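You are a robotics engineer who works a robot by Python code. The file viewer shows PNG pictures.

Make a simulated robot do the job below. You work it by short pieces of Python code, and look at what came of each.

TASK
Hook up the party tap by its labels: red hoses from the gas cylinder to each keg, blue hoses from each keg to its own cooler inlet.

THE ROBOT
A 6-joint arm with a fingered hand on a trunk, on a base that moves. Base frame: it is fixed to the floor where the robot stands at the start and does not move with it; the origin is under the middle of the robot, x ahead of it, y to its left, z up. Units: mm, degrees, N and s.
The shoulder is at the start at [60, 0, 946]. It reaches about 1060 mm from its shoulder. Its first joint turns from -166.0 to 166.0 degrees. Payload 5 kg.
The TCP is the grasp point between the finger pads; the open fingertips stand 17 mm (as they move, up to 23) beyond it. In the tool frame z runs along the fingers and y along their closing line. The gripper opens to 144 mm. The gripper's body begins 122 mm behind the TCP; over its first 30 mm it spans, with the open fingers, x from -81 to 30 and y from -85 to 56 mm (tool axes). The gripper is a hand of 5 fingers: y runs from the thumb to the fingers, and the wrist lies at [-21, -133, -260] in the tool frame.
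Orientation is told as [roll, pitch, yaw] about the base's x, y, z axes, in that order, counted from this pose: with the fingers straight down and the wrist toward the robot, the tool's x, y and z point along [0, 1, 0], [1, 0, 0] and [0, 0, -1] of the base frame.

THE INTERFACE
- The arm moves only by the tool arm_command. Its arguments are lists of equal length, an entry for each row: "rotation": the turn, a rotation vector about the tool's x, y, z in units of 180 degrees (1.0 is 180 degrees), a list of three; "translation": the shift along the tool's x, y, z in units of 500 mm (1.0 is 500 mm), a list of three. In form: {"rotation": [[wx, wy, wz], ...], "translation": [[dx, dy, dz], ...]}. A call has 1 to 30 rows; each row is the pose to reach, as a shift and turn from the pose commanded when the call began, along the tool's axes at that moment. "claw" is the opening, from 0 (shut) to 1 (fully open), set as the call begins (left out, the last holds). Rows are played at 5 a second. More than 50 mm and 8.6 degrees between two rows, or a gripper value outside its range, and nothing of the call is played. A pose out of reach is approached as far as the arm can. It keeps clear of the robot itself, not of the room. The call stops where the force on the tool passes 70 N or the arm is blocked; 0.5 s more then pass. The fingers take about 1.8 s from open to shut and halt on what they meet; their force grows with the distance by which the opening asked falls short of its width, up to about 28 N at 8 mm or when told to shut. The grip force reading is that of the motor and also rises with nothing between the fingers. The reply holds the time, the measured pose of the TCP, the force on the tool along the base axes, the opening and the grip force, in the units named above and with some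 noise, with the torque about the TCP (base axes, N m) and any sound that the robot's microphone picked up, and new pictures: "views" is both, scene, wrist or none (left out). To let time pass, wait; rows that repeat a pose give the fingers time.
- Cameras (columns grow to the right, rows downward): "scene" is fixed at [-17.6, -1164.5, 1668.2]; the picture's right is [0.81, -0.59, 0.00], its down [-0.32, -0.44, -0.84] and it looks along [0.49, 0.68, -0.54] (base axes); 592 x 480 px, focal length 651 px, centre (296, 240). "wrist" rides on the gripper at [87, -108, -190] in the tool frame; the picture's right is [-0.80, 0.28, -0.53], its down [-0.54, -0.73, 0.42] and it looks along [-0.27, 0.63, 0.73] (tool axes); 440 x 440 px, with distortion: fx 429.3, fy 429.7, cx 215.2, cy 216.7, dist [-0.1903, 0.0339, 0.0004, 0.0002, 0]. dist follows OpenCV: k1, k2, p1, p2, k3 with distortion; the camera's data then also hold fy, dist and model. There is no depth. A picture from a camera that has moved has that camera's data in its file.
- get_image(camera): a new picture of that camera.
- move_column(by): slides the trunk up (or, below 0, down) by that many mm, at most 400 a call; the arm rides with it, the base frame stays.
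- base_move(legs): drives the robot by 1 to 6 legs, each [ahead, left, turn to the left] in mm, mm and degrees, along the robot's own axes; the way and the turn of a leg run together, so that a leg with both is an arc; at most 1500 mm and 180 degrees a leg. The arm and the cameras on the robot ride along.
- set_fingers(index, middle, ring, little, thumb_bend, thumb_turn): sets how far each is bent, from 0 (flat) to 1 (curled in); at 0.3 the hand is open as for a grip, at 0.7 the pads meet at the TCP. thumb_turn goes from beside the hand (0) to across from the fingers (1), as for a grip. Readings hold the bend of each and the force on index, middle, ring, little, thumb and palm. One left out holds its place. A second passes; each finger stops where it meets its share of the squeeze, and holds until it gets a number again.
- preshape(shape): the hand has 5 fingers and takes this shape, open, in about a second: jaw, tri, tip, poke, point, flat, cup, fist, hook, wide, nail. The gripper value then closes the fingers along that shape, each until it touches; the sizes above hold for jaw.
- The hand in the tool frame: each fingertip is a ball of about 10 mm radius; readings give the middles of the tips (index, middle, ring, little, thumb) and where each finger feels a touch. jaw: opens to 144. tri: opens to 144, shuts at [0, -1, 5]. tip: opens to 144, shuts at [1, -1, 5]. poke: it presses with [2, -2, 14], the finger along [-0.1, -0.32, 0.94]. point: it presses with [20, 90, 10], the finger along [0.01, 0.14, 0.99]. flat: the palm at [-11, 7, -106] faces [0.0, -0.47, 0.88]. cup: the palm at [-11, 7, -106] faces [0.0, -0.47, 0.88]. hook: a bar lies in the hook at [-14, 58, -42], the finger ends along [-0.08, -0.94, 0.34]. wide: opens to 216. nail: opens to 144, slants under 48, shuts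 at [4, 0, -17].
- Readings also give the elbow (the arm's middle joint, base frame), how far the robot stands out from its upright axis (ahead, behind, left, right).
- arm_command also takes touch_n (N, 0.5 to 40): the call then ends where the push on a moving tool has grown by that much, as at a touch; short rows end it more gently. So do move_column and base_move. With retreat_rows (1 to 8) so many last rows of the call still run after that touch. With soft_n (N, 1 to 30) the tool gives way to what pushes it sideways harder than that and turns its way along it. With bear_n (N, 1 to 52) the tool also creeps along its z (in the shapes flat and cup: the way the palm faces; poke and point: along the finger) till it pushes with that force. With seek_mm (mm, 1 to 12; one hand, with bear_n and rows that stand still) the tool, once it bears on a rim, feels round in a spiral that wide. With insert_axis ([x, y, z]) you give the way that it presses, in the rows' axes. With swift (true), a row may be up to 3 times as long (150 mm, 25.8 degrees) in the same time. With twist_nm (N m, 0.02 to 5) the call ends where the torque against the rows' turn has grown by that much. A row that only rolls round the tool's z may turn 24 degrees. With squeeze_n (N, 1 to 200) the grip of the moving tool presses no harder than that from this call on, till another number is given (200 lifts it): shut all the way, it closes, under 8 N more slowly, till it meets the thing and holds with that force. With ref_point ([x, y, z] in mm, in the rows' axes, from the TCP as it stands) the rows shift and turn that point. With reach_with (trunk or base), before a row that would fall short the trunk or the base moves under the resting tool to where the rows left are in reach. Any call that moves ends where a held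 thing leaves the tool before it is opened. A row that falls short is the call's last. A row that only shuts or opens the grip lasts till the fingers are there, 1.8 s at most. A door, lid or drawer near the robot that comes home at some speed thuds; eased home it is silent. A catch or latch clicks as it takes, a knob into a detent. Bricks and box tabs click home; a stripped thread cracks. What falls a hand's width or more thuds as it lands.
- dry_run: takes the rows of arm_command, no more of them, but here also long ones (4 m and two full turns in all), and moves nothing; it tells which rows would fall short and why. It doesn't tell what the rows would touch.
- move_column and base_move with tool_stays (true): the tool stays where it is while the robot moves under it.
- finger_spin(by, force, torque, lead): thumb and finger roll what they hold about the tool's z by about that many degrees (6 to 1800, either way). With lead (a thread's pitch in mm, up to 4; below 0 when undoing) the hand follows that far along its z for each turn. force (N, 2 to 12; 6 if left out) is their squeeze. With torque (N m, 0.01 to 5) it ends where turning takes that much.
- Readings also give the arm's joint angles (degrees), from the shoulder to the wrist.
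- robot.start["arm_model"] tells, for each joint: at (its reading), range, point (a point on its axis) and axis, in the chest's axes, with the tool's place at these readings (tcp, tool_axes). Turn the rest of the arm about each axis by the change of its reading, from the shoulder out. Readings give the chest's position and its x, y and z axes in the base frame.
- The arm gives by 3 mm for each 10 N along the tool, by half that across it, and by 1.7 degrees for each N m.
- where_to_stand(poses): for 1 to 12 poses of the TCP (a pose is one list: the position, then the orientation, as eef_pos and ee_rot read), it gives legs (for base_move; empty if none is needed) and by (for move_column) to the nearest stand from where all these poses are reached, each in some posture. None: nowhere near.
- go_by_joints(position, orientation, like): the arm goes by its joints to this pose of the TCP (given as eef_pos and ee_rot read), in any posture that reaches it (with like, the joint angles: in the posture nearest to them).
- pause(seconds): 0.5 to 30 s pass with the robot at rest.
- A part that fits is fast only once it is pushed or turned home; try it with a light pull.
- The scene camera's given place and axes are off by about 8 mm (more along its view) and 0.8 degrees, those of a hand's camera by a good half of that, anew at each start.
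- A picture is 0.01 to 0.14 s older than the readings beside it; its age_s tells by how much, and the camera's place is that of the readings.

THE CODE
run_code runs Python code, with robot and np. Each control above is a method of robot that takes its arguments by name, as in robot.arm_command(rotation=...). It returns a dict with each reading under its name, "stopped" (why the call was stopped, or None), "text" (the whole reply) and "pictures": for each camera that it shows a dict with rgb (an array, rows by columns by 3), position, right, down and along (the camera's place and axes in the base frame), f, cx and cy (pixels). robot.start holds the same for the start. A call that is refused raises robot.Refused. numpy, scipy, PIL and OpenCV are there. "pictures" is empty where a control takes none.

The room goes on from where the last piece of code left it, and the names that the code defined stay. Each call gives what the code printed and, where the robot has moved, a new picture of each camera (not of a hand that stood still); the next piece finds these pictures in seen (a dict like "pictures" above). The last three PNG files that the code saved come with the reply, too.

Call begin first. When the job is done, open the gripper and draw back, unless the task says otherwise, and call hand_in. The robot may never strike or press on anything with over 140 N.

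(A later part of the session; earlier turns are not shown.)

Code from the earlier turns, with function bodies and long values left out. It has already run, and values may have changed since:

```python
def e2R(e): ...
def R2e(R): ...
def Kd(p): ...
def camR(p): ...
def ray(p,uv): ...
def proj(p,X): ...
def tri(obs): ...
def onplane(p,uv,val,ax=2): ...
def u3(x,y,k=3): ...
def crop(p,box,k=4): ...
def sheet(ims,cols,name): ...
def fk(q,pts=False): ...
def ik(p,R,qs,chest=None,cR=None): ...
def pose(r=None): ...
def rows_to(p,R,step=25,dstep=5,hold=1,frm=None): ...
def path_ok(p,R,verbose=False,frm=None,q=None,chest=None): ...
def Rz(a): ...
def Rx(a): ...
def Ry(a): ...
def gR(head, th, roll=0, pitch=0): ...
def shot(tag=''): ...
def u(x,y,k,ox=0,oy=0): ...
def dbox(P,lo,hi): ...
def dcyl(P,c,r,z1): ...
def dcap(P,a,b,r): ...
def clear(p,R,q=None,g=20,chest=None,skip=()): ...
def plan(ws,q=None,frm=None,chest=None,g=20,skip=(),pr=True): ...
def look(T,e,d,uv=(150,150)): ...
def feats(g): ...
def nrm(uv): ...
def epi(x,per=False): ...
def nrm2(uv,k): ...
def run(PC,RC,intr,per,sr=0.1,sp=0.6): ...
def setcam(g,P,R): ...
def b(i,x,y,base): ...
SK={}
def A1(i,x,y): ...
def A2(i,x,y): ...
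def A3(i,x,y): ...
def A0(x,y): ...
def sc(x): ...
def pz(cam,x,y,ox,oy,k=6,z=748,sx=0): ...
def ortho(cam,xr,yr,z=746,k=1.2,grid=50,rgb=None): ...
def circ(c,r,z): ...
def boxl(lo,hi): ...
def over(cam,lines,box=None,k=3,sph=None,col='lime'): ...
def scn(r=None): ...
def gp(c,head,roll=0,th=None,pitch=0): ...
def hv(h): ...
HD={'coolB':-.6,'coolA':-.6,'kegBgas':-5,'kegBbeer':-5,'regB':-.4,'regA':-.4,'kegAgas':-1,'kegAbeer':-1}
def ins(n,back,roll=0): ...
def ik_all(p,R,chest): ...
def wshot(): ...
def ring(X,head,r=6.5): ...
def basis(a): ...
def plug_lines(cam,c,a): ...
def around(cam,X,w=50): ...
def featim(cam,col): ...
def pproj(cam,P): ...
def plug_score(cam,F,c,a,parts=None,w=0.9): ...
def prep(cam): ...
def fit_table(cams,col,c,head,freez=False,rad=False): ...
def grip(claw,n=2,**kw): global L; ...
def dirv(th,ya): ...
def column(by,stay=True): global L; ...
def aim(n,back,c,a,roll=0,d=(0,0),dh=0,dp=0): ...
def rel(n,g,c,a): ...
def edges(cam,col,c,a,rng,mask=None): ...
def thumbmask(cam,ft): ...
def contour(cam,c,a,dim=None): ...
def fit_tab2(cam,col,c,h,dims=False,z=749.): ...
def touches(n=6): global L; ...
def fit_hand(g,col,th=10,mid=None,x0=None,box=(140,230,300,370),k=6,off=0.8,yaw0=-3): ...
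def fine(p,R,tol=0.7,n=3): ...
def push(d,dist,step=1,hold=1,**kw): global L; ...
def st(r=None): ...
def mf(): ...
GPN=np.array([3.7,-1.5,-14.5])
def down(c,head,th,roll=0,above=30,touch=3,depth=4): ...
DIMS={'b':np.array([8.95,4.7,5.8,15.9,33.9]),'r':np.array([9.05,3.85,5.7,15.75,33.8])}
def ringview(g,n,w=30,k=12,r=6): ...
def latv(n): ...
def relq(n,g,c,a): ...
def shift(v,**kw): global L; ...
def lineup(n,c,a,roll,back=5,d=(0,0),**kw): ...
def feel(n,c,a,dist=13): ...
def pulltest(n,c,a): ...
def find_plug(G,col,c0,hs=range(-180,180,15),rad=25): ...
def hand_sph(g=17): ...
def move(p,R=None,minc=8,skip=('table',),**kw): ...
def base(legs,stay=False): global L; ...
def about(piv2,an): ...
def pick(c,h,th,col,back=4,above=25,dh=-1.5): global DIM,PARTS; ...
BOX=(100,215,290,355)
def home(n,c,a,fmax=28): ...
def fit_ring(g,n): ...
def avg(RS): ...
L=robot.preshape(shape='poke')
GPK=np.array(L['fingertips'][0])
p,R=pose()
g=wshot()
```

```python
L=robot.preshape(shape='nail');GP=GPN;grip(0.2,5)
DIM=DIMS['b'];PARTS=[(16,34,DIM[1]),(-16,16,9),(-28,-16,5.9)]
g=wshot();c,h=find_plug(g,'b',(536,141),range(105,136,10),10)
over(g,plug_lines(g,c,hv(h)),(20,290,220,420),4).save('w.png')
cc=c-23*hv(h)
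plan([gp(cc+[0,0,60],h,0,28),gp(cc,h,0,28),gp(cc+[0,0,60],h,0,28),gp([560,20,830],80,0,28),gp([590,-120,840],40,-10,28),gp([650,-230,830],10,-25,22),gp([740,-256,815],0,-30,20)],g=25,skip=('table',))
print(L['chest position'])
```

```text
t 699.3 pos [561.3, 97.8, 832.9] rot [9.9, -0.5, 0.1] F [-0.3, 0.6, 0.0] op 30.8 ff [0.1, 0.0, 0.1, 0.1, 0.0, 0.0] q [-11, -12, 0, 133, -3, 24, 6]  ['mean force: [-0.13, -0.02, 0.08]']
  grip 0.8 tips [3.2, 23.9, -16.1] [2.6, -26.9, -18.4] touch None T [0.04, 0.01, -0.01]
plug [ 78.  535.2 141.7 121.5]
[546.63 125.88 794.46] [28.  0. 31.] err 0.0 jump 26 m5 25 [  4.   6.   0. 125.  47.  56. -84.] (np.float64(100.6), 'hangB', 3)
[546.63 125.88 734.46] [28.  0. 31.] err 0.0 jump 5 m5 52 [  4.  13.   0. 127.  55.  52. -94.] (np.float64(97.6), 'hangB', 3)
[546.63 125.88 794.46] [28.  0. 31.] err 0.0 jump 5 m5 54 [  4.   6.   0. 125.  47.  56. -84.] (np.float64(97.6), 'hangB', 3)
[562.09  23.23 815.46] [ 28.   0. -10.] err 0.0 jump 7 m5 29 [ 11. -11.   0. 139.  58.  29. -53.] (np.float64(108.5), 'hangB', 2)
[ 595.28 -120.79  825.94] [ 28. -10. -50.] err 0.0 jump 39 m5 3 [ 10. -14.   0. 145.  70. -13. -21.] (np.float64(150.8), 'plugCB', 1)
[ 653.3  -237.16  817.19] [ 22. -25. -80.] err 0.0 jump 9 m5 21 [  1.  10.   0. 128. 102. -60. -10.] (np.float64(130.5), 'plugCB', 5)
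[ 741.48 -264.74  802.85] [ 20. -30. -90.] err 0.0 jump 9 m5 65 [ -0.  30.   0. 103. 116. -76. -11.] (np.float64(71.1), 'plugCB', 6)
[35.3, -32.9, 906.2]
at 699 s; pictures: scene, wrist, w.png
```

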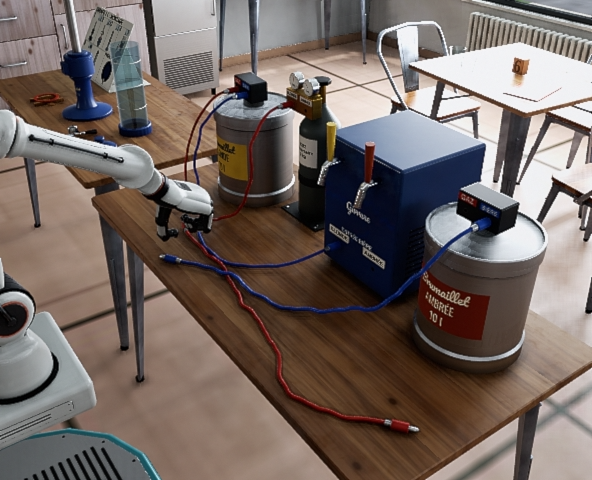

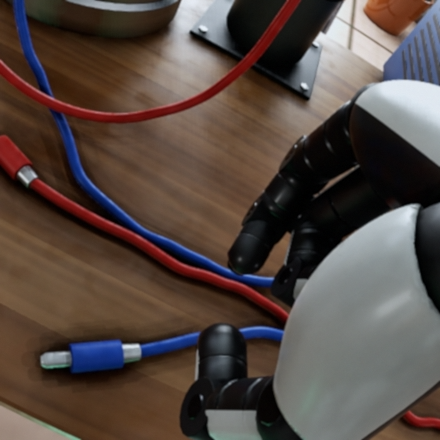

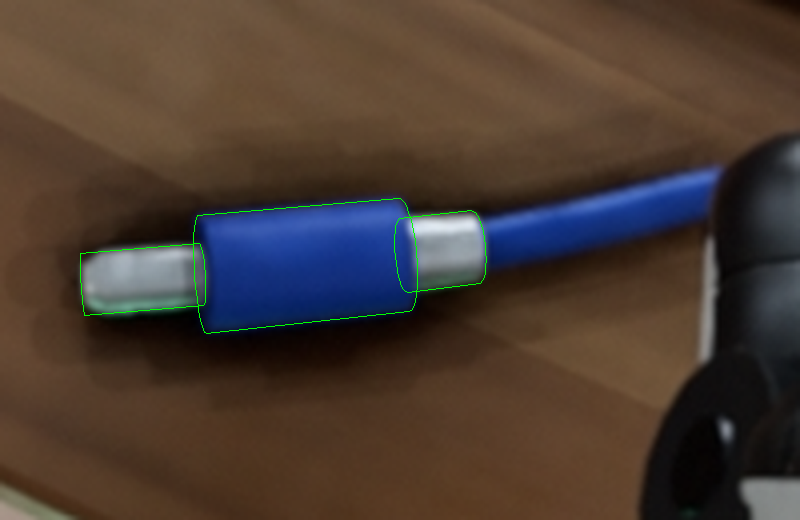

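```python
def inh(th,back=23,yaw=-3):
    a=dirv(th,yaw);return np.array([0,0,-8.])+a*back,a
for th in(15,20,24,28,32):
    c_,a_=inh(th);row=[]
    for roll in(-45,-40,-35,-30,-25,-20,-10,0,10,15,20):
        p,R=aim('coolA',-19,c_,a_,roll)
        cl=clear(p,R,None,17,None,('table',))[0];row.append('%d:%.0f%s%d'%(roll,cl[0],cl[1][-4:],cl[2]))
    print(th,row)
c_,a_=inh(22)
for by in(-100,-180,-250,-330):
  for cz in(850,905):
    p,R=aim('coolA',-19,c_,a_,-30)
    q,e=ik(p,R,np.array([0,30,0,103,116,-76,-11.]),np.array([93,by,cz]));print(by,cz,np.round(q),round(e,1),clear(p,R,q,17,[93,by,cz],())[:4])
```

```text
15 ['-45:9oler24', '-40:3oler24', '-35:-5oler24', '-30:-15oler24', '-25:-21oler24', '-20:-28oler25', '-10:-29oler25', '0:-28oler25', '10:-28oler25', '15:-28oler25', '20:-27oler25']
20 ['-45:14oler24', '-40:8oler24', '-35:1oler24', '-30:-4oler24', '-25:-7oler25', '-20:-10oler25', '-10:-10oler25', '0:-16tapB25', '10:-9oler25', '15:-9oler25', '20:-8oler25']
24 ['-45:17ugCB7', '-40:18oler24', '-35:14oler24', '-30:11oler24', '-25:7oler25', '-20:5oler25', '-10:-8tapB26', '0:-18tapB25', '10:6oler25', '15:6oler25', '20:7oler25']
28 ['-45:19ugCB7', '-40:25ugCB7', '-35:26oler5', '-30:25oler24', '-25:22oler25', '-20:20oler25', '-10:-2tapB26', '0:-23tapB25', '10:16tapB25', '15:22oler25', '20:8tapA24']
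32 ['-45:20ugCB7', '-40:26oler5', '-35:26oler5', '-30:26oler5', '-25:26oler5', '-20:26oler5', '-10:-6tapB24', '0:-18tapB25', '10:18tapB25', '15:26oler5', '20:14tapA24']
-100 850 [ -8.  31.   0.  94. 127. -86. -12.] 0.0 [(np.float64(3.6), 'cooler', 24), (np.float64(38.2), 'plugCB', 7), (np.float64(43.0), 'table', 5), (np.float64(57.3), 'tapB', 21)]
-100 905 [ -8.  35.   0.  95. 125. -85.  -6.] 0.0 [(np.float64(3.6), 'cooler', 24), (np.float64(38.2), 'plugCB', 7), (np.float64(43.0), 'table', 5), (np.float64(57.3), 'tapB', 21)]
-180 850 [-16.  33.   0.  90. 135. -95.  -8.] 0.0 [(np.float64(3.6), 'cooler', 24), (np.float64(38.2), 'plugCB', 7), (np.float64(43.0), 'table', 5), (np.float64(57.3), 'tapB', 21)]
-180 905 [-16.  38.   0.  91. 133. -93.  -3.] 0.0 [(np.float64(3.6), 'cooler', 24), (np.float64(38.2), 'plugCB', 7), (np.float64(43.0), 'table', 5), (np.float64(57.3), 'tapB', 21)]
-250 850 [ -22.   36.    0.   84.  142. -103.   -5.] 0.0 [(np.float64(3.6), 'cooler', 24), (np.float64(38.2), 'plugCB', 7), (np.float64(43.0), 'table', 5), (np.float64(57.3), 'tapB', 21)]
-250 905 [ -22.   41.    0.   86.  140. -100.   -1.] 0.0 [(np.float64(3.6), 'cooler', 24), (np.float64(38.2), 'plugCB', 7), (np.float64(43.0), 'table', 5), (np.float64(57.3), 'tapB', 21)]
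-330 850 [ -28.   42.    0.   75.  150. -112.   -2.] 0.0 [(np.float64(3.6), 'cooler', 24), (np.float64(38.2), 'plugCB', 7), (np.float64(43.0), 'table', 5), (np.float64(57.3), 'tapB', 21)]
-330 905 [ -28.   46.    0.   77.  148. -109.    1.] 0.0 [(np.float64(3.6), 'cooler', 24), (np.float64(38.2), 'plugCB', 7), (np.float64(43.0), 'table', 5), (np.float64(57.3), 'tapB', 21)]
at 699 s; pictures: none, as the robot has not moved
```

```python
move(*gp(cc+[0,0,60],h,0,28),step=15,dstep=3,quiet=True)
g=wshot();c,h=find_plug(g,'b',c[:2],[h-5,h,h+5],5)
cc=c-23*hv(h)
down(cc,h-1.5,28.5,above=25,depth=5)
g=wshot();crop(g,(100,200,320,380),4).save('w.png')
```

```text
plug [ 60.  534.8 140.8 121.4]
t 707.6 pos [547.6, 124.8, 735.2] rot [28.2, -0.1, 30.1] F [1.3, 0.7, 2.1] op 28.5 ff [1.8, 0.0, 0.0, 0.1, 0.3, 0.0] q [4, 12, 0, 127, 56, 51, -93] STOP: stopped in row 9: the force on the tool changed by as much as was aske 
 tips z [750.3, 751.6] touch [[-3.1, 18.6, -6.8], None, None, None, [-2.8, -18.0, -5.5]] [array([566.7, 129. , 739.8]), array([534.6, 111.4, 738.7])]
at 708 s; pictures: scene, wrist, w.png
```

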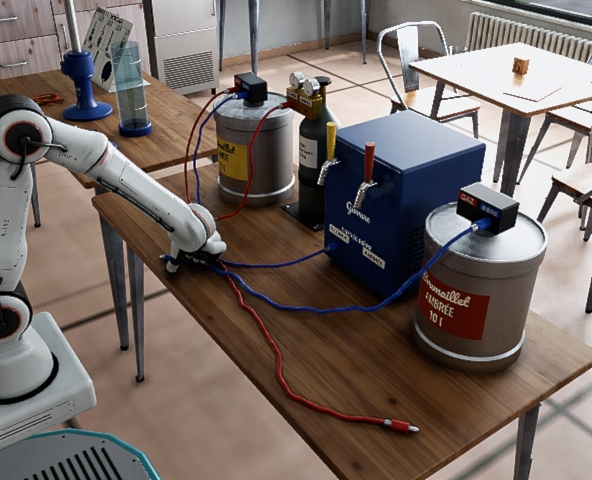

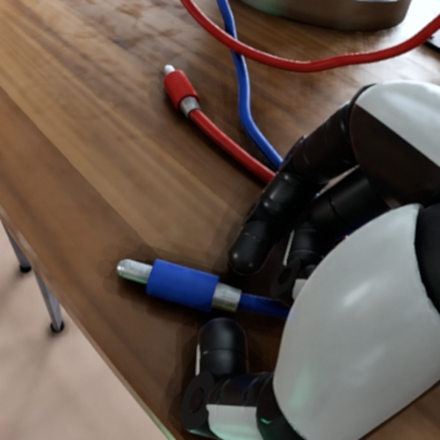

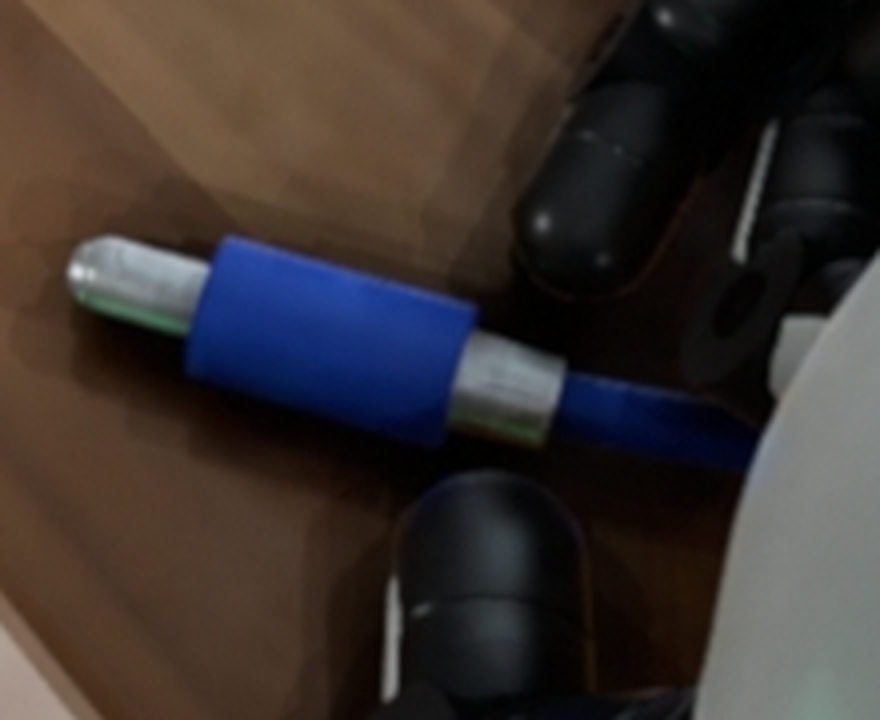

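```python
push([0,0,-1],0.4,step=.4,hold=2)
grip(0,6,squeeze_n=6);grip(0,5,squeeze_n=18);grip(0,3,squeeze_n=200)
g=wshot();r=fit_hand(g,'b',28,x0=[23,-1,1.5,28,0],box=BOX,k=5);r[3].save('w.png')
print(' world',g['tcp'][0]+g['tcp'][1]@r[0],g['tcp'][1]@r[1])
for path in ([gp(cc+[0,0,40],h,0,28),gp([600,70,800],90,0,28),gp([660,0,825],55,0,28),gp([700,-100,835],20,0,28),gp([720,-200,835],0,-15,28),gp([735,-256,815],0,-35,26)],
             [gp(cc+[0,0,40],h,0,28),gp([600,70,800],90,-10,28),gp([660,0,825],55,-20,28),gp([700,-100,835],20,-30,28),gp([720,-200,835],0,-35,28),gp([735,-256,815],0,-35,26)]):
    plan(path,g=17,skip=('table',));print()
```

```text
t 708.2 pos [546.7, 124.7, 736.0] rot [28.2, -0.1, 30.1] F [0.9, -0.8, 2.6] op 28.2 ff [1.7, 0.0, 0.1, 0.0, 0.5, 0.0] q [4, 12, 0, 127, 56, 51, -93]  ['mean force: [0.38, -0.47, 2.15]']
t 709.9 pos [546.6, 125.8, 735.2] rot [28.2, 0.0, 30.1] F [0.6, 1.1, 1.0] op 6.6 ff [3.0, 0.0, 0.0, 0.1, 3.8, 0.0] q [4, 12, 0, 127, 56, 51, -93]  ['mean force: [0.04, -0.15, 1.93]']
  grip 2.9 tips [4.9, 12.2, -15.7] [4.5, -17.1, -18.4] touch [[6.1, 4.4, -12.5], None, None, None, [2.9, -9.9, -9.9]] T [-0.04, -0.01, 0.0]
t 711.4 pos [546.5, 125.6, 735.6] rot [28.2, 0.0, 30.1] F [-0.2, -0.8, 3.8] op 4.7 ff [12.1, 0.0, 0.2, 0.0, 14.8, 0.0] q [4, 12, 0, 127, 56, 51, -93]  ['mean force: [-0.14, -0.16, 1.86]']
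  grip 18.2 tips [5.2, 11.5, -15.8] [2.6, -16.7, -16.7] touch [[6.9, 4.4, -11.3], None, None, None, [5.1, -9.8, -9.0]] T [0.01, 0.01, 0.04]
t 712.2 pos [546.5, 125.4, 735.7] rot [28.2, 0.0, 30.1] F [-1.1, 0.0, 3.4] op 3.1 ff [23.6, 0.0, 0.1, 0.1, 26.3, 0.0] q [4, 12, 0, 127, 56, 51, -93]  ['mean force: [-0.67, -0.55, 2.59]']
  grip 27.8 tips [4.2, 10.2, -15.5] [2.4, -16.3, -16.4] touch [[6.7, 4.6, -9.7], None, None, None, [5.9, -8.4, -9.0]] T [-0.04, 0.01, 0.05]
inhand x [19.14  0.31  0.41 21.09 -1.43  0.08  0.12 -0.39  0.11  0.06] sd [1.24 0.69] tip [55.72 -2.92 10.15] score 68.2
 world [534.46 141.52 748.57] [-0.52  0.85  0.12]
[546.2  125.01 774.46] [28.  0. 31.] err 0.0 jump 3 m5 53 [  4.   8.   0. 126.  49.  55. -87.] (np.float64(98.7), 'hangB', 3)
[601.5   73.54 785.46] [28.  0. -0.] err 0.0 jump 5 m5 31 [  5.   2.   0. 132.  66.  31. -67.] (np.float64(100.0), 'hangB', 3)
[663.26   2.04 810.46] [ 28.   0. -35.] err 0.0 jump 65 m5 7 [  1.  -1.   0. 130. -19.   7.  58.] (np.float64(107.1), 'plugCB', 2)
[ 703.84 -100.2   820.46] [ 28.   0. -70.] err 0.0 jump 31 m5 10 [ -1.   6.   0. 120. -71.  35. 121.] (np.float64(62.8), 'plugCB', 0)
[ 723.54 -205.21  821.34] [ 28. -15. -90.] err 0.0 jump 7 m5 42 [ -2.  18.   0. 112. -94.  61. 134.] (np.float64(56.2), 'plugCB', 5)
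[ 738.03 -265.63  803.86] [ 26. -35. -90.] err 0.0 jump 8 m5 66 [  -1.   30.    0.  109. -118.   78.  137.] (np.float64(64.5), 'plugCB', 5)

[546.2  125.01 774.46] [28.  0. 31.] err 0.0 jump 3 m5 53 [  4.   8.   0. 126.  49.  55. -87.] (np.float64(98.7), 'hangB', 3)
[604.    73.54 785.94] [ 28. -10.  -0.] err 0.0 jump 13 m5 32 [   6.    0.    0.  138.   96.   32. -100.] (np.float64(101.8), 'hangB', 2)
[667.26  -0.76 811.85] [ 28. -20. -35.] err 46.3 jump 22 m5 21 [   5.   -1.    0.  141.  164.   26. -146.] (np.float64(122.4), 'plugCB', 10)
[ 706.26 -106.84  823.16] [ 28. -30. -70.] err 165.8 jump 13 m5 28 [  17.   12.    0.  143.  164.   63. -163.] (np.float64(69.3), 'plugCB', 0)
[ 723.54 -209.57  823.95] [ 28. -35. -90.] err 217.2 jump 13 m5 76 [  24.   23.    0.  139.  164.   83. -172.] (np.float64(50.8), 'plugCB', 5)
[ 738.03 -265.63  803.86] [ 26. -35. -90.] err 212.7 jump 3 m5 79 [  28.   27.    0.  133.  164.   79. -172.] (np.float64(64.3), 'plugCB', 6)
at 712 s; pictures: scene, wrist, w.png
```

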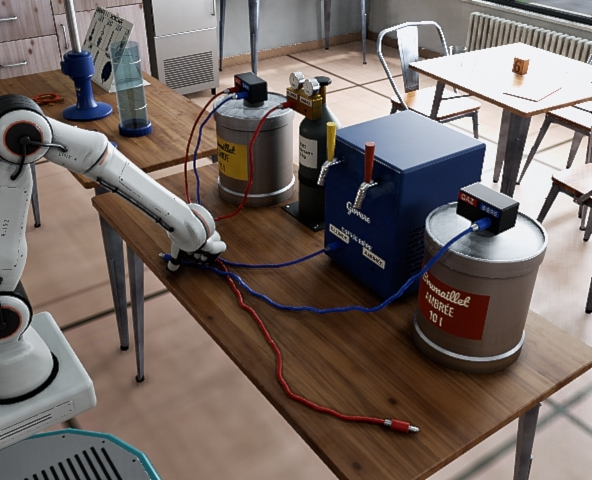

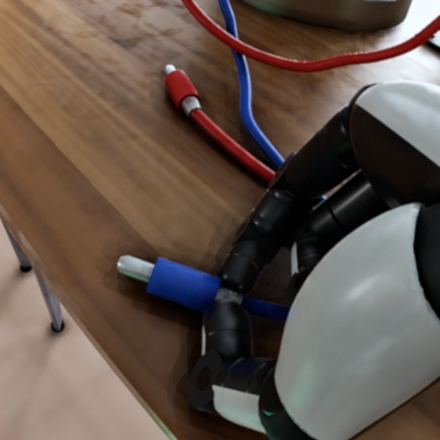

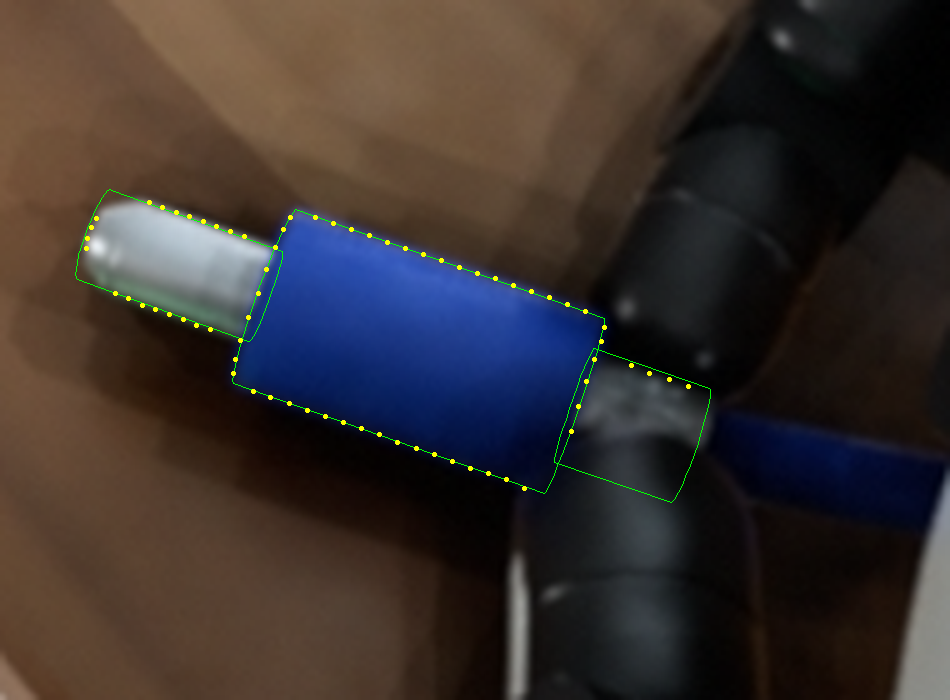

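```python
for rl in (10,18):
    path=[gp(cc+[0,0,40],h,0,24),gp([600,70,800],90,rl,22),gp([660,0,825],55,rl,22),gp([700,-100,835],20,rl/2,22),gp([720,-200,835],0,-15,22),gp([735,-256,820],0,-42,21)]
    res=plan(path,g=17,skip=());print()
c_,a_=r[0],r[1]
for roll in(-35,-40,-45,-50):
    p,R=aim('coolA',-19,c_,a_,roll)
    for ch in([93,-100,850],[93,-33,850],[93,-33,905]):
        q,e=ik(p,R,res[-1][4],np.array(ch));print(roll,ch,np.round(q),round(e,1),clear(p,R,q,14,ch,())[:3])
print([j['range'] for j in robot.start['arm_model']['joints']] if 'joints' in robot.start['arm_model'] else robot.start['arm_model'])
```

```text
[546.74 124.14 774.25] [24.  0. 31.] err 0.0 jump 4 m5 51 [  3.   6.   0. 127.  49.  51. -85.] (np.float64(19.6), 'table', 5)
[598.9   72.   785.13] [22. 10. -0.] err 0.0 jump 13 m5 35 [  2.   4.   0. 124.  30.  35. -32.] (np.float64(42.5), 'table', 0)
[660.25   2.27 810.13] [ 22.  10. -35.] err 0.0 jump 16 m5 26 [  1.   3.   0. 120.  -8.  27.  37.] (np.float64(53.6), 'table', 0)
[701.95 -99.51 820.1 ] [ 22.   5. -70.] err 0.0 jump 14 m5 27 [  0.   8.   0. 114. -54.  41.  99.] (np.float64(61.3), 'plugCB', 1)
[ 722.   -205.29  821.06] [ 22. -15. -90.] err 0.0 jump 9 m5 45 [ -2.  20.   0. 107. -88.  66. 122.] (np.float64(56.2), 'plugCB', 5)
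[ 736.74 -267.06  809.96] [ 21. -42. -90.] err 0.0 jump 9 m5 71 [  -2.   34.    0.  105. -121.   88.  128.] (np.float64(41.1), 'table', 5)

[546.74 124.14 774.25] [24.  0. 31.] err 0.0 jump 4 m5 51 [  3.   6.   0. 127.  49.  51. -85.] (np.float64(19.6), 'table', 5)
[596.84  72.   785.43] [22. 18. -0.] err 0.0 jump 11 m5 44 [  2.   8.   0. 117.  18.  45. -24.] (np.float64(41.8), 'table', 0)
[658.56   3.45 810.43] [ 22.  18. -35.] err 0.0 jump 11 m5 37 [  4.   7.   0. 114.  -1.  37.  26.] (np.float64(51.1), 'table', 0)
[701.59 -98.53 820.12] [ 22.   9. -70.] err 0.0 jump 12 m5 35 [  2.   9.   0. 112. -46.  41.  91.] (np.float64(59.1), 'plugCB', 1)
[ 722.   -205.29  821.06] [ 22. -15. -90.] err 0.0 jump 11 m5 44 [ -2.  20.   0. 107. -88.  66. 122.] (np.float64(56.6), 'plugCB', 5)
[ 736.74 -267.06  809.96] [ 21. -42. -90.] err 0.0 jump 9 m5 71 [  -2.   34.    0.  105. -121.   88.  128.] (np.float64(41.1), 'table', 5)

-35 [93, -100, 850] [  -8.   32.    0.   94. -108.   90.  117.] 0.0 [(np.float64(7.0), 'cooler', 24), (np.float64(33.4), 'plugCB', 7), (np.float64(39.3), 'table', 5)]
-35 [93, -33, 850] [  -2.   31.    0.   96. -110.   83.  119.] 0.0 [(np.float64(7.0), 'cooler', 24), (np.float64(33.4), 'plugCB', 7), (np.float64(39.3), 'table', 5)]
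-35 [93, -33, 905] [  -2.   36.    0.   97. -112.   82.  126.] 0.0 [(np.float64(7.0), 'cooler', 24), (np.float64(33.4), 'plugCB', 7), (np.float64(39.3), 'table', 5)]
-40 [93, -100, 850] [  -9.   34.    0.   95. -114.   94.  117.] 0.0 [(np.float64(11.6), 'cooler', 24), (np.float64(26.1), 'plugCB', 7), (np.float64(36.2), 'table', 5)]
-40 [93, -33, 850] [  -3.   33.    0.   96. -116.   87.  120.] 0.0 [(np.float64(11.6), 'cooler', 24), (np.float64(26.1), 'plugCB', 7), (np.float64(36.2), 'table', 5)]
-40 [93, -33, 905] [  -3.   39.    0.   97. -117.   88.  126.] 0.0 [(np.float64(11.6), 'cooler', 24), (np.float64(26.1), 'plugCB', 7), (np.float64(36.2), 'table', 5)]
-45 [93, -100, 850] [ -10.   36.    0.   95. -120.   99.  116.] 0.0 [(np.float64(16.3), 'cooler', 24), (np.float64(19.4), 'plugCB', 7), (np.float64(33.3), 'table', 5)]
-45 [93, -33, 850] [  -3.   35.    0.   96. -121.   92.  120.] 0.0 [(np.float64(16.3), 'cooler', 24), (np.float64(19.4), 'plugCB', 7), (np.float64(33.3), 'table', 5)]
-45 [93, -33, 905] [  -3.   41.    0.   96. -123.   93.  125.] 0.0 [(np.float64(16.3), 'cooler', 24), (np.float64(19.4), 'plugCB', 7), (np.float64(33.3), 'table', 5)]
-50 [93, -100, 850] [ -10.   39.    0.   95. -125.  104.  115.] 0.0 [(np.float64(13.6), 'plugCB', 7), (np.float64(20.2), 'cooler', 24), (np.float64(30.6), 'table', 5)]
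-50 [93, -33, 850] [  -4.   38.    0.   96. -127.   97.  119.] 0.0 [(np.float64(13.6), 'plugCB', 7), (np.float64(20.2), 'cooler', 24), (np.float64(30.6), 'table', 5)]
-50 [93, -33, 905] [  -4.   43.    0.   96. -128.   98.  124.] 0.0 [(np.float64(13.6), 'plugCB', 7), (np.float64(20.2), 'cooler', 24), (np.float64(30.6), 'table', 5)]
{'at': [70.44, -2.62, 0.0, 83.44, 2.13, 103.78, -101.37], 'range': [[-164.0, 164.0], [-84.0, 118.0], [0.0, 0.0], [2.0, 147.0], [-164.0, 164.0], [-164.0, 164.0], [-172.0, 172.0]], 'point': [[59.9, 0.4, -171.4], [59.9, 0.5, 0.2], [58.3, 5.1, 106.3], [67.6, -20.9, 355.4], [108.9, -137.2, 415.1], [201.1, -396.7, 459.7], [243.2, -396.7, 403.8]], 'axis': [[0.0001, -0.0005, -1.0], [0.9423, 0.3348, -0.0001], [0.0, 0.0, 0.0], [0.9423, 0.3348, -0.0001], [0.3305, -0.9302, 0.16], [0.979, -0.1707, 0.1117], [0.6019, -0.0005, -0.7986]], 'slides': [False, False, False, False, False, False, False], 'tcp': [334.4, -375.5, 199.5], 'tool_axes': [[0.0001, 1.0, -0.0006], [1.0, -0.0001, 0.0001], [0.0001, -0.0006, -1.0]]}
at 712 s; pictures: none, as the robot has not moved
```

```python
p,R=pose();move(p+[0,0,16],step=6,quiet=True)
path=[gp(cc+[5,-5,40],h,0,24),gp([600,70,800],90,15,22),gp([660,0,820],55,15,22)]
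for w in path: move(*w,step=12,dstep=3,touch_n=8)
g=wshot();r=fit_hand(g,'b',21,x0=r[2],box=BOX,k=4);r[3].save('w.png')
```

```text
t 714.6 pos [551.6, 119.9, 774.1] rot [24.4, 0.1, 31.1] F [0.4, 0.5, -0.2] op 2.8 ff [11.0, 0.0, 0.1, 0.1, 10.0, 0.0] q [3, 7, 0, 126, 48, 51, -85]  
t 717.9 pos [601.1, 71.5, 785.7] rot [21.7, 14.9, 0.0] F [-0.1, 0.5, 0.1] op 2.7 ff [12.2, 0.0, 0.0, 0.0, 11.1, 0.1] q [2, 7, 0, 119, 21, 41, -26]  
t 722.7 pos [657.5, 2.9, 805.4] rot [22.2, 15.1, -34.9] F [0.4, -0.2, 0.0] op 2.7 ff [12.0, 0.0, 0.1, 0.1, 11.0, 0.0] q [3, 6, 0, 117, -2, 33, 29]  
inhand x [21.53 -0.76  1.35 22.66 -1.09 -0.07 -0.53 -0.49 -0.02  0.15] sd [1.3  0.72] tip [55.62 -4.42  9.83] score 62.6
at 723 s; pictures: scene, wrist, w.png
```

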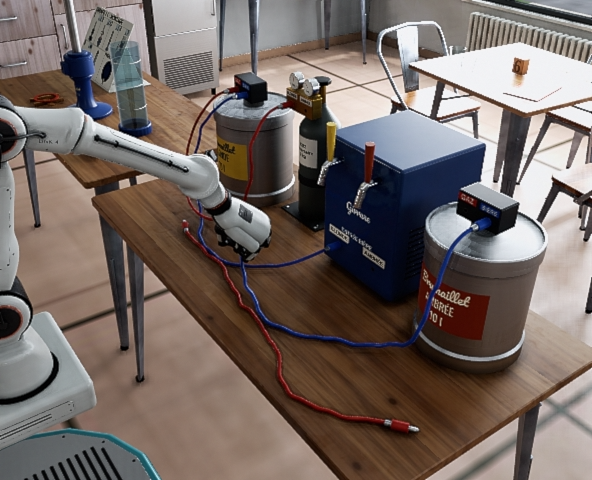

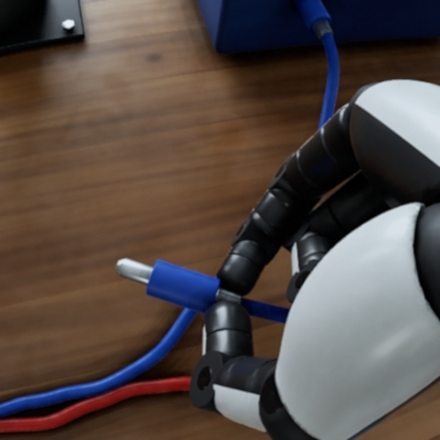

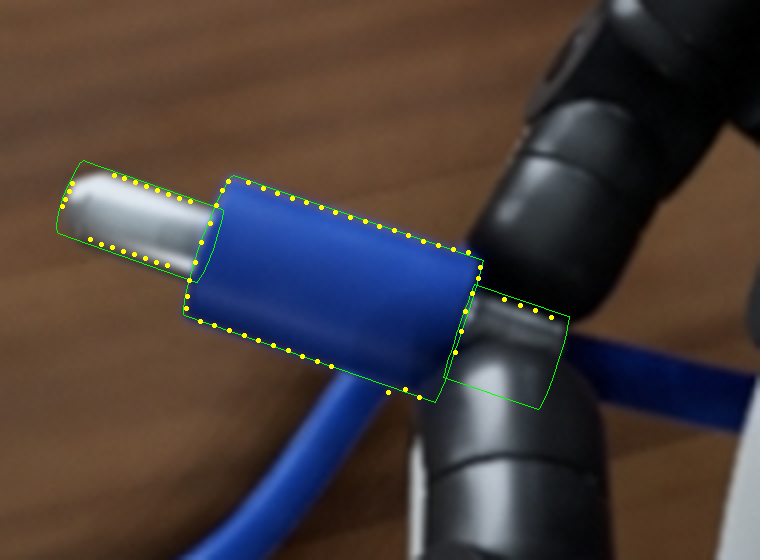

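```python
for w in [gp([700,-100,830],20,7,22),gp([715,-200,832],0,-15,22),gp([725,-256,820],0,-40,22)]: move(*w,step=12,dstep=3,touch_n=8)
base([[60,-30,0]],stay=True)
grip(0,3,squeeze_n=200)
g=wshot();r=fit_hand(g,'b',21,x0=r[2],box=BOX,k=4);r[3].save('w.png')
```

```text
t 727.5 pos [702.7, -100.3, 814.6] rot [21.7, 7.0, -70.1] F [0.6, 0.0, -0.5] op 2.4 ff [11.8, 0.0, 0.0, 0.1, 10.9, 0.1] q [1, 9, 0, 113, -50, 41, 96]  
t 733.2 pos [714.7, -204.0, 817.0] rot [22.3, -14.7, -89.8] F [0.3, -0.1, -0.5] op 2.4 ff [11.5, 0.1, 0.0, 0.0, 11.4, 0.0] q [-2, 19, 0, 108, -88, 65, 124]  
t 736.3 pos [727.8, -266.1, 811.0] rot [22.0, -40.1, -90.0] F [0.8, -1.3, -1.0] op 2.4 ff [11.7, 0.0, 0.0, 0.0, 11.7, 0.1] q [-2, 31, 0, 108, -120, 86, 130]  
t 738.2 pos [726.2, -265.5, 812.0] rot [22.1, -40.3, -90.1] F [1.1, 0.5, -0.5] op 2.4 ff [11.6, 0.1, 0.0, 0.0, 11.8, 0.0] q [-6, 25, 0, 119, -119, 89, 134]  
  base [93.7, -66.1, 0.1]
t 738.9 pos [726.3, -265.7, 811.6] rot [21.9, -40.3, -90.1] F [-0.3, -0.1, 0.4] op 2.4 ff [11.8, 0.0, 0.0, 0.0, 11.8, 0.0] q [-6, 25, 0, 119, -119, 89, 134]  ['mean force: [0.13, 0.08, -0.52]']
  grip 12.6 tips [4.2, 10.2, -15.5] [2.4, -16.3, -16.4] touch [[5.0, 4.2, -11.4], None, None, None, [4.4, -7.7, -12.2]] T [0.01, 0.04, -0.02]
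inhand x [21.25 -0.3   1.35 23.65 -1.31 -0.44  0.12 -0.82  0.06 -0.23] sd [1.67 0.93] tip [54.75 -3.31 11.6 ] score 51.3
at 739 s; pictures: scene, wrist, w.png
```

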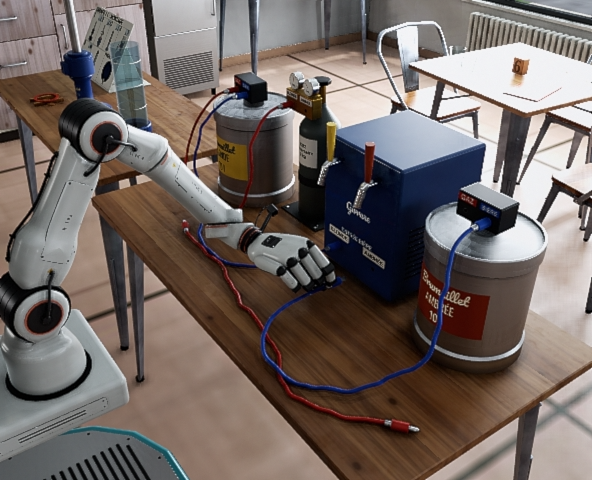

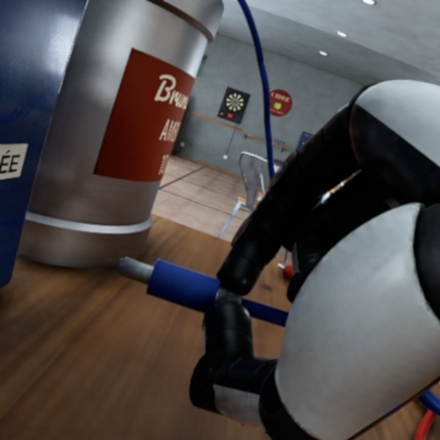

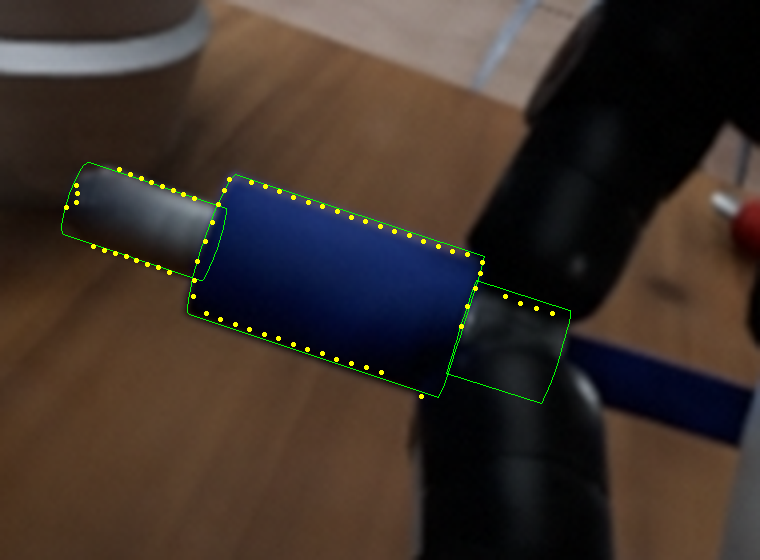

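```python
n='coolA';RS=[r];c_,a_=avg([r]);ims=[];XS=[];RL=-42
for b in(55,40,28):
    move(*aim(n,b,c_,a_,RL),step=10,touch_n=6,quiet=True)
    g=wshot();r=fit_hand(g,'b',22,x0=r[2],box=BOX,k=3);RS.append(r);ims.append(r[3])
    try:
        X,im=fit_ring(g,n);XS.append(X);ims.append(im)
    except Exception as e: print(e)
    rel(n,g,c_,a_)
sheet(ims,2,'w.png')
```

```text
avg tip [54.75 -3.31 11.6 ]
inhand x [20.85 -0.28  1.27 20.72 -2.65 -0.46  0.01 -0.84 -0.03 -0.09] sd [1.52 0.85] tip [56.19 -4.92  8.53] score 49.1
 ring offset depth/left/up [ 0.06  0.13 -0.73] score -3.44
 tip depth -53.3 left 0.1 up -2.0 | axis left 0.1 up 0.4 deg
inhand x [21.05 -0.45  1.45 20.91 -2.48 -0.39 -0.   -0.84  0.02 -0.09] sd [1.53 0.86] tip [55.91 -4.48  9.18] score 51.1
 ring offset depth/left/up [-0.22  0.11 -0.71] score -2.88
 tip depth -40.9 left 1.8 up 2.2 | axis left 0.1 up -0.1 deg
inhand x [21.2  -0.03  1.01 21.28 -2.36 -0.39 -0.09 -0.57 -0.03 -0.16] sd [1.53 0.85] tip [55.98 -4.71  8.8 ] score 47.6
 ring offset depth/left/up [ 0.5   0.04 -0.14] score -2.35
 tip depth -28.6 left -0.9 up 0.1 | axis left 0.0 up -0.1 deg
at 743 s; pictures: scene, wrist, w.png
```

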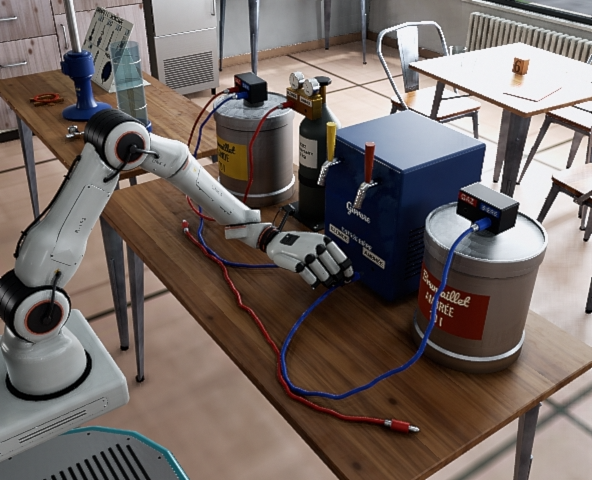

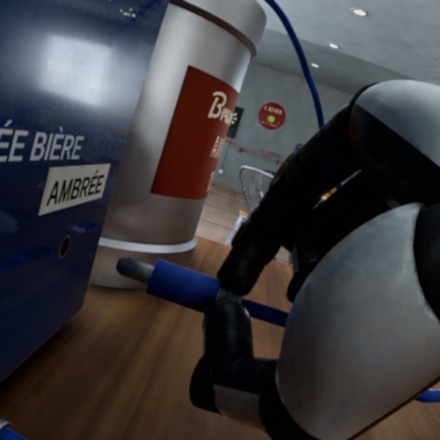

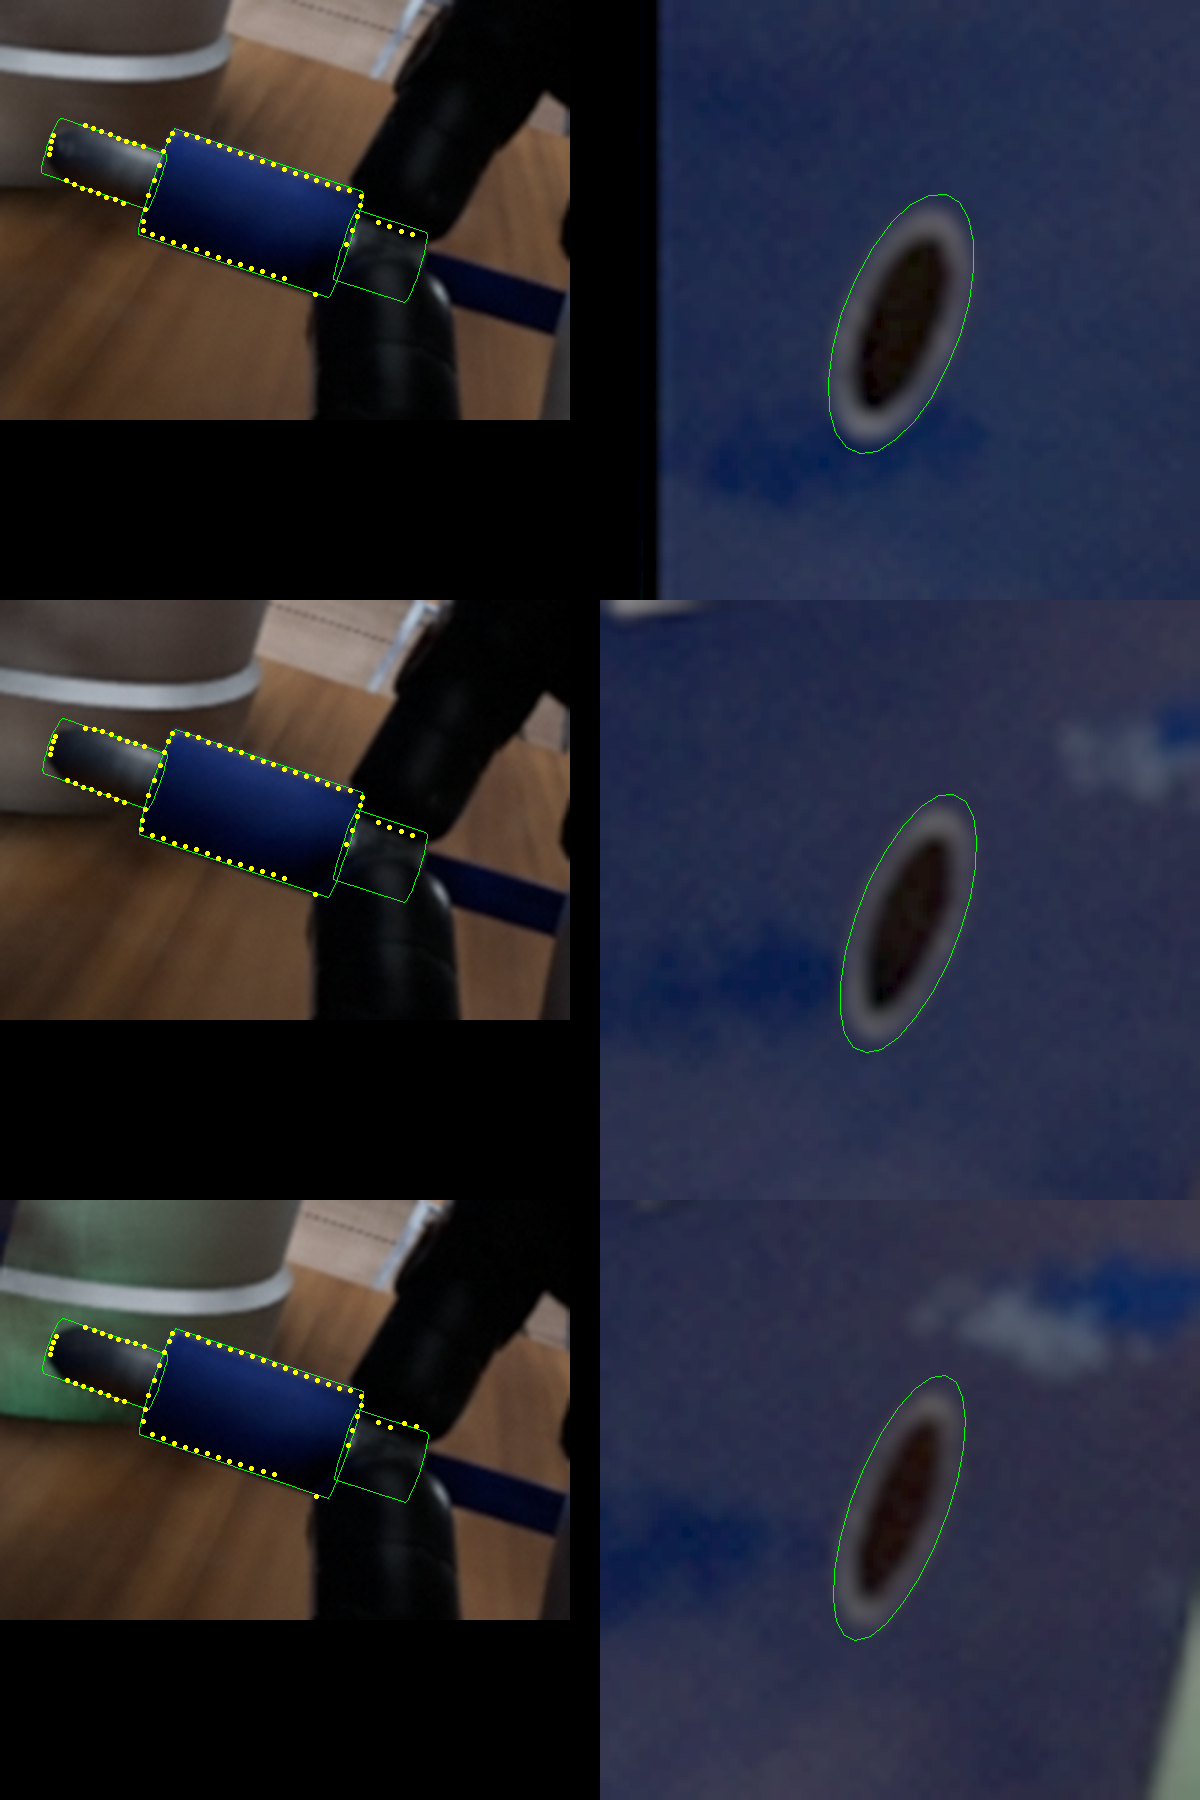

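```python
SK[n]=np.mean(XS,0)+[0,0.7,0];c_,a_=avg(RS)
print(clear(*aim(n,-19,c_,a_,-44),np.array(L['joint angles']),14,None,())[:3]);RL=-44
g=lineup(n,c_,a_,RL)
im1=crop(g,(60,200,260,340),4)
g,e=feel(n,c_,a_)
sheet([im1,crop(g,(60,200,260,340),4)],1,'w.png')
```

```text
avg tip [55.71 -4.35  9.53]
[(np.float64(15.1), 'cooler', 24), (np.float64(20.1), 'plugCB', 7), (np.float64(33.0), 'table', 5)]
 tip depth -4.7 left 0.1 up 0.7 | axis left 0.1 up 0.2 deg
t 748.5 pos [813.8, -266.5, 800.8] rot [24.3, -44.0, -94.3] F [1.4, -0.9, 0.2] op 0.9 ff [20.6, 0.0, 0.0, 0.1, 18.8, 0.1] q [-6, 39, 0, 99, -121, 96, 127] STOP: stopped in row 17: the force on the tool changed by as much as was ask 
 tip depth 3.9 left -1.2 up -0.2 | axis left -0.3 up 0.4 deg
   [[8.9, 5.5, -10.2], None, None, None, [8.0, -8.1, -10.3]]
at 749 s; pictures: scene, wrist, w.png
```

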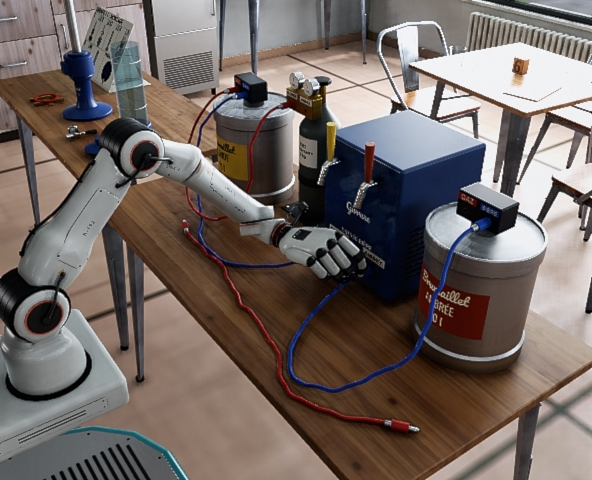

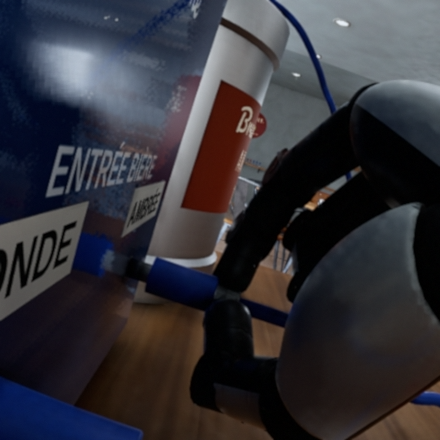

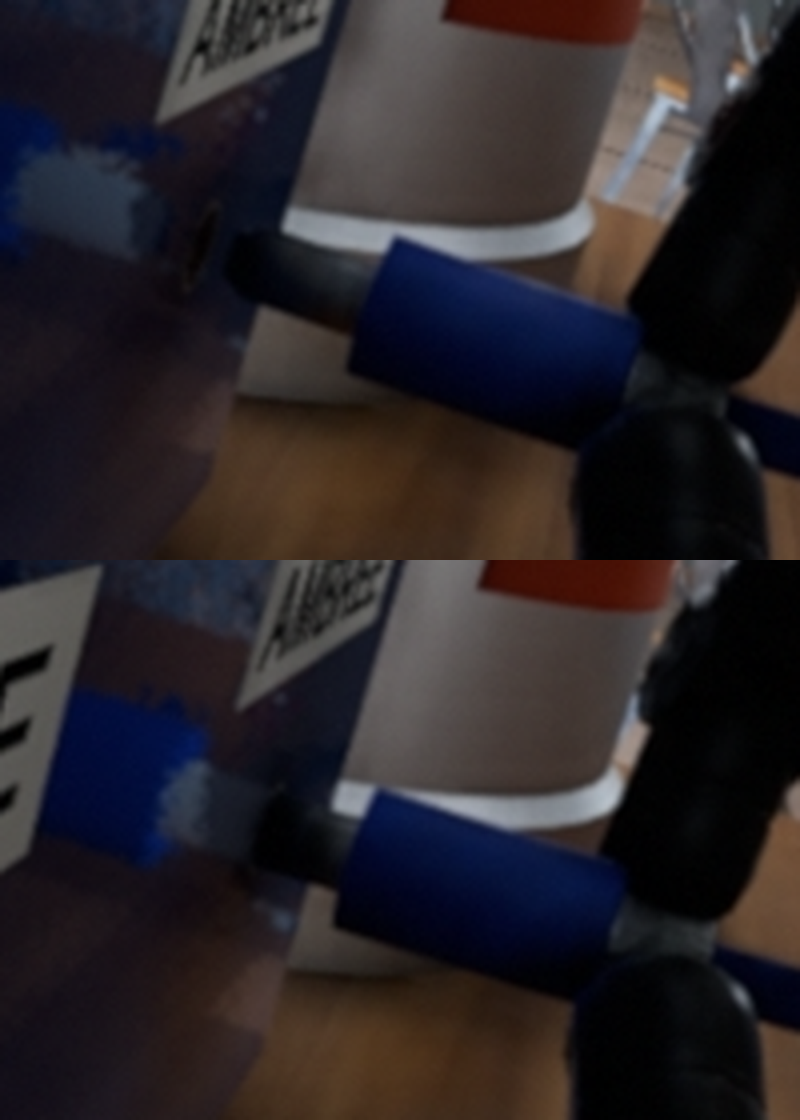

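```python
print(mf() if False else '',L['ft_force'] if 'ft_force' in L else '')
push(hv(HD[n]),3,step=.6,hold=3,touch_n=5)
g=wshot();rel(n,g,c_,a_);print(L.get('touch'),L['finger forces'])
over(g,plug_lines(g,c_*0+g['tcp'][0]+g['tcp'][1]@c_,g['tcp'][1]@a_)+[ring(SK[n],HD[n],7)],(80,215,260,340),5).point(lambda v:int(255*(v/255)**.55)).save('w.png')
```

```text
t 750.5 pos [818.2, -263.6, 801.2] rot [24.0, -44.1, -93.7] F [3.1, -0.2, -0.6] op 0.7 ff [24.2, 0.0, 0.0, 0.0, 24.8, 0.0] q [-6, 39, 0, 99, -121, 95, 126] STOP: stopped in row 6: the force on the tool changed by as much as was aske 
 tip depth 7.9 left 1.4 up 0.6 | axis left 0.0 up 0.2 deg
[[5.6, 3.9, -12.1], None, None, None, [5.3, -8.5, -12.2]] [24.2, 0.0, 0.0, 0.0, 24.8, 0.0]
at 750 s; pictures: scene, wrist, w.png
```

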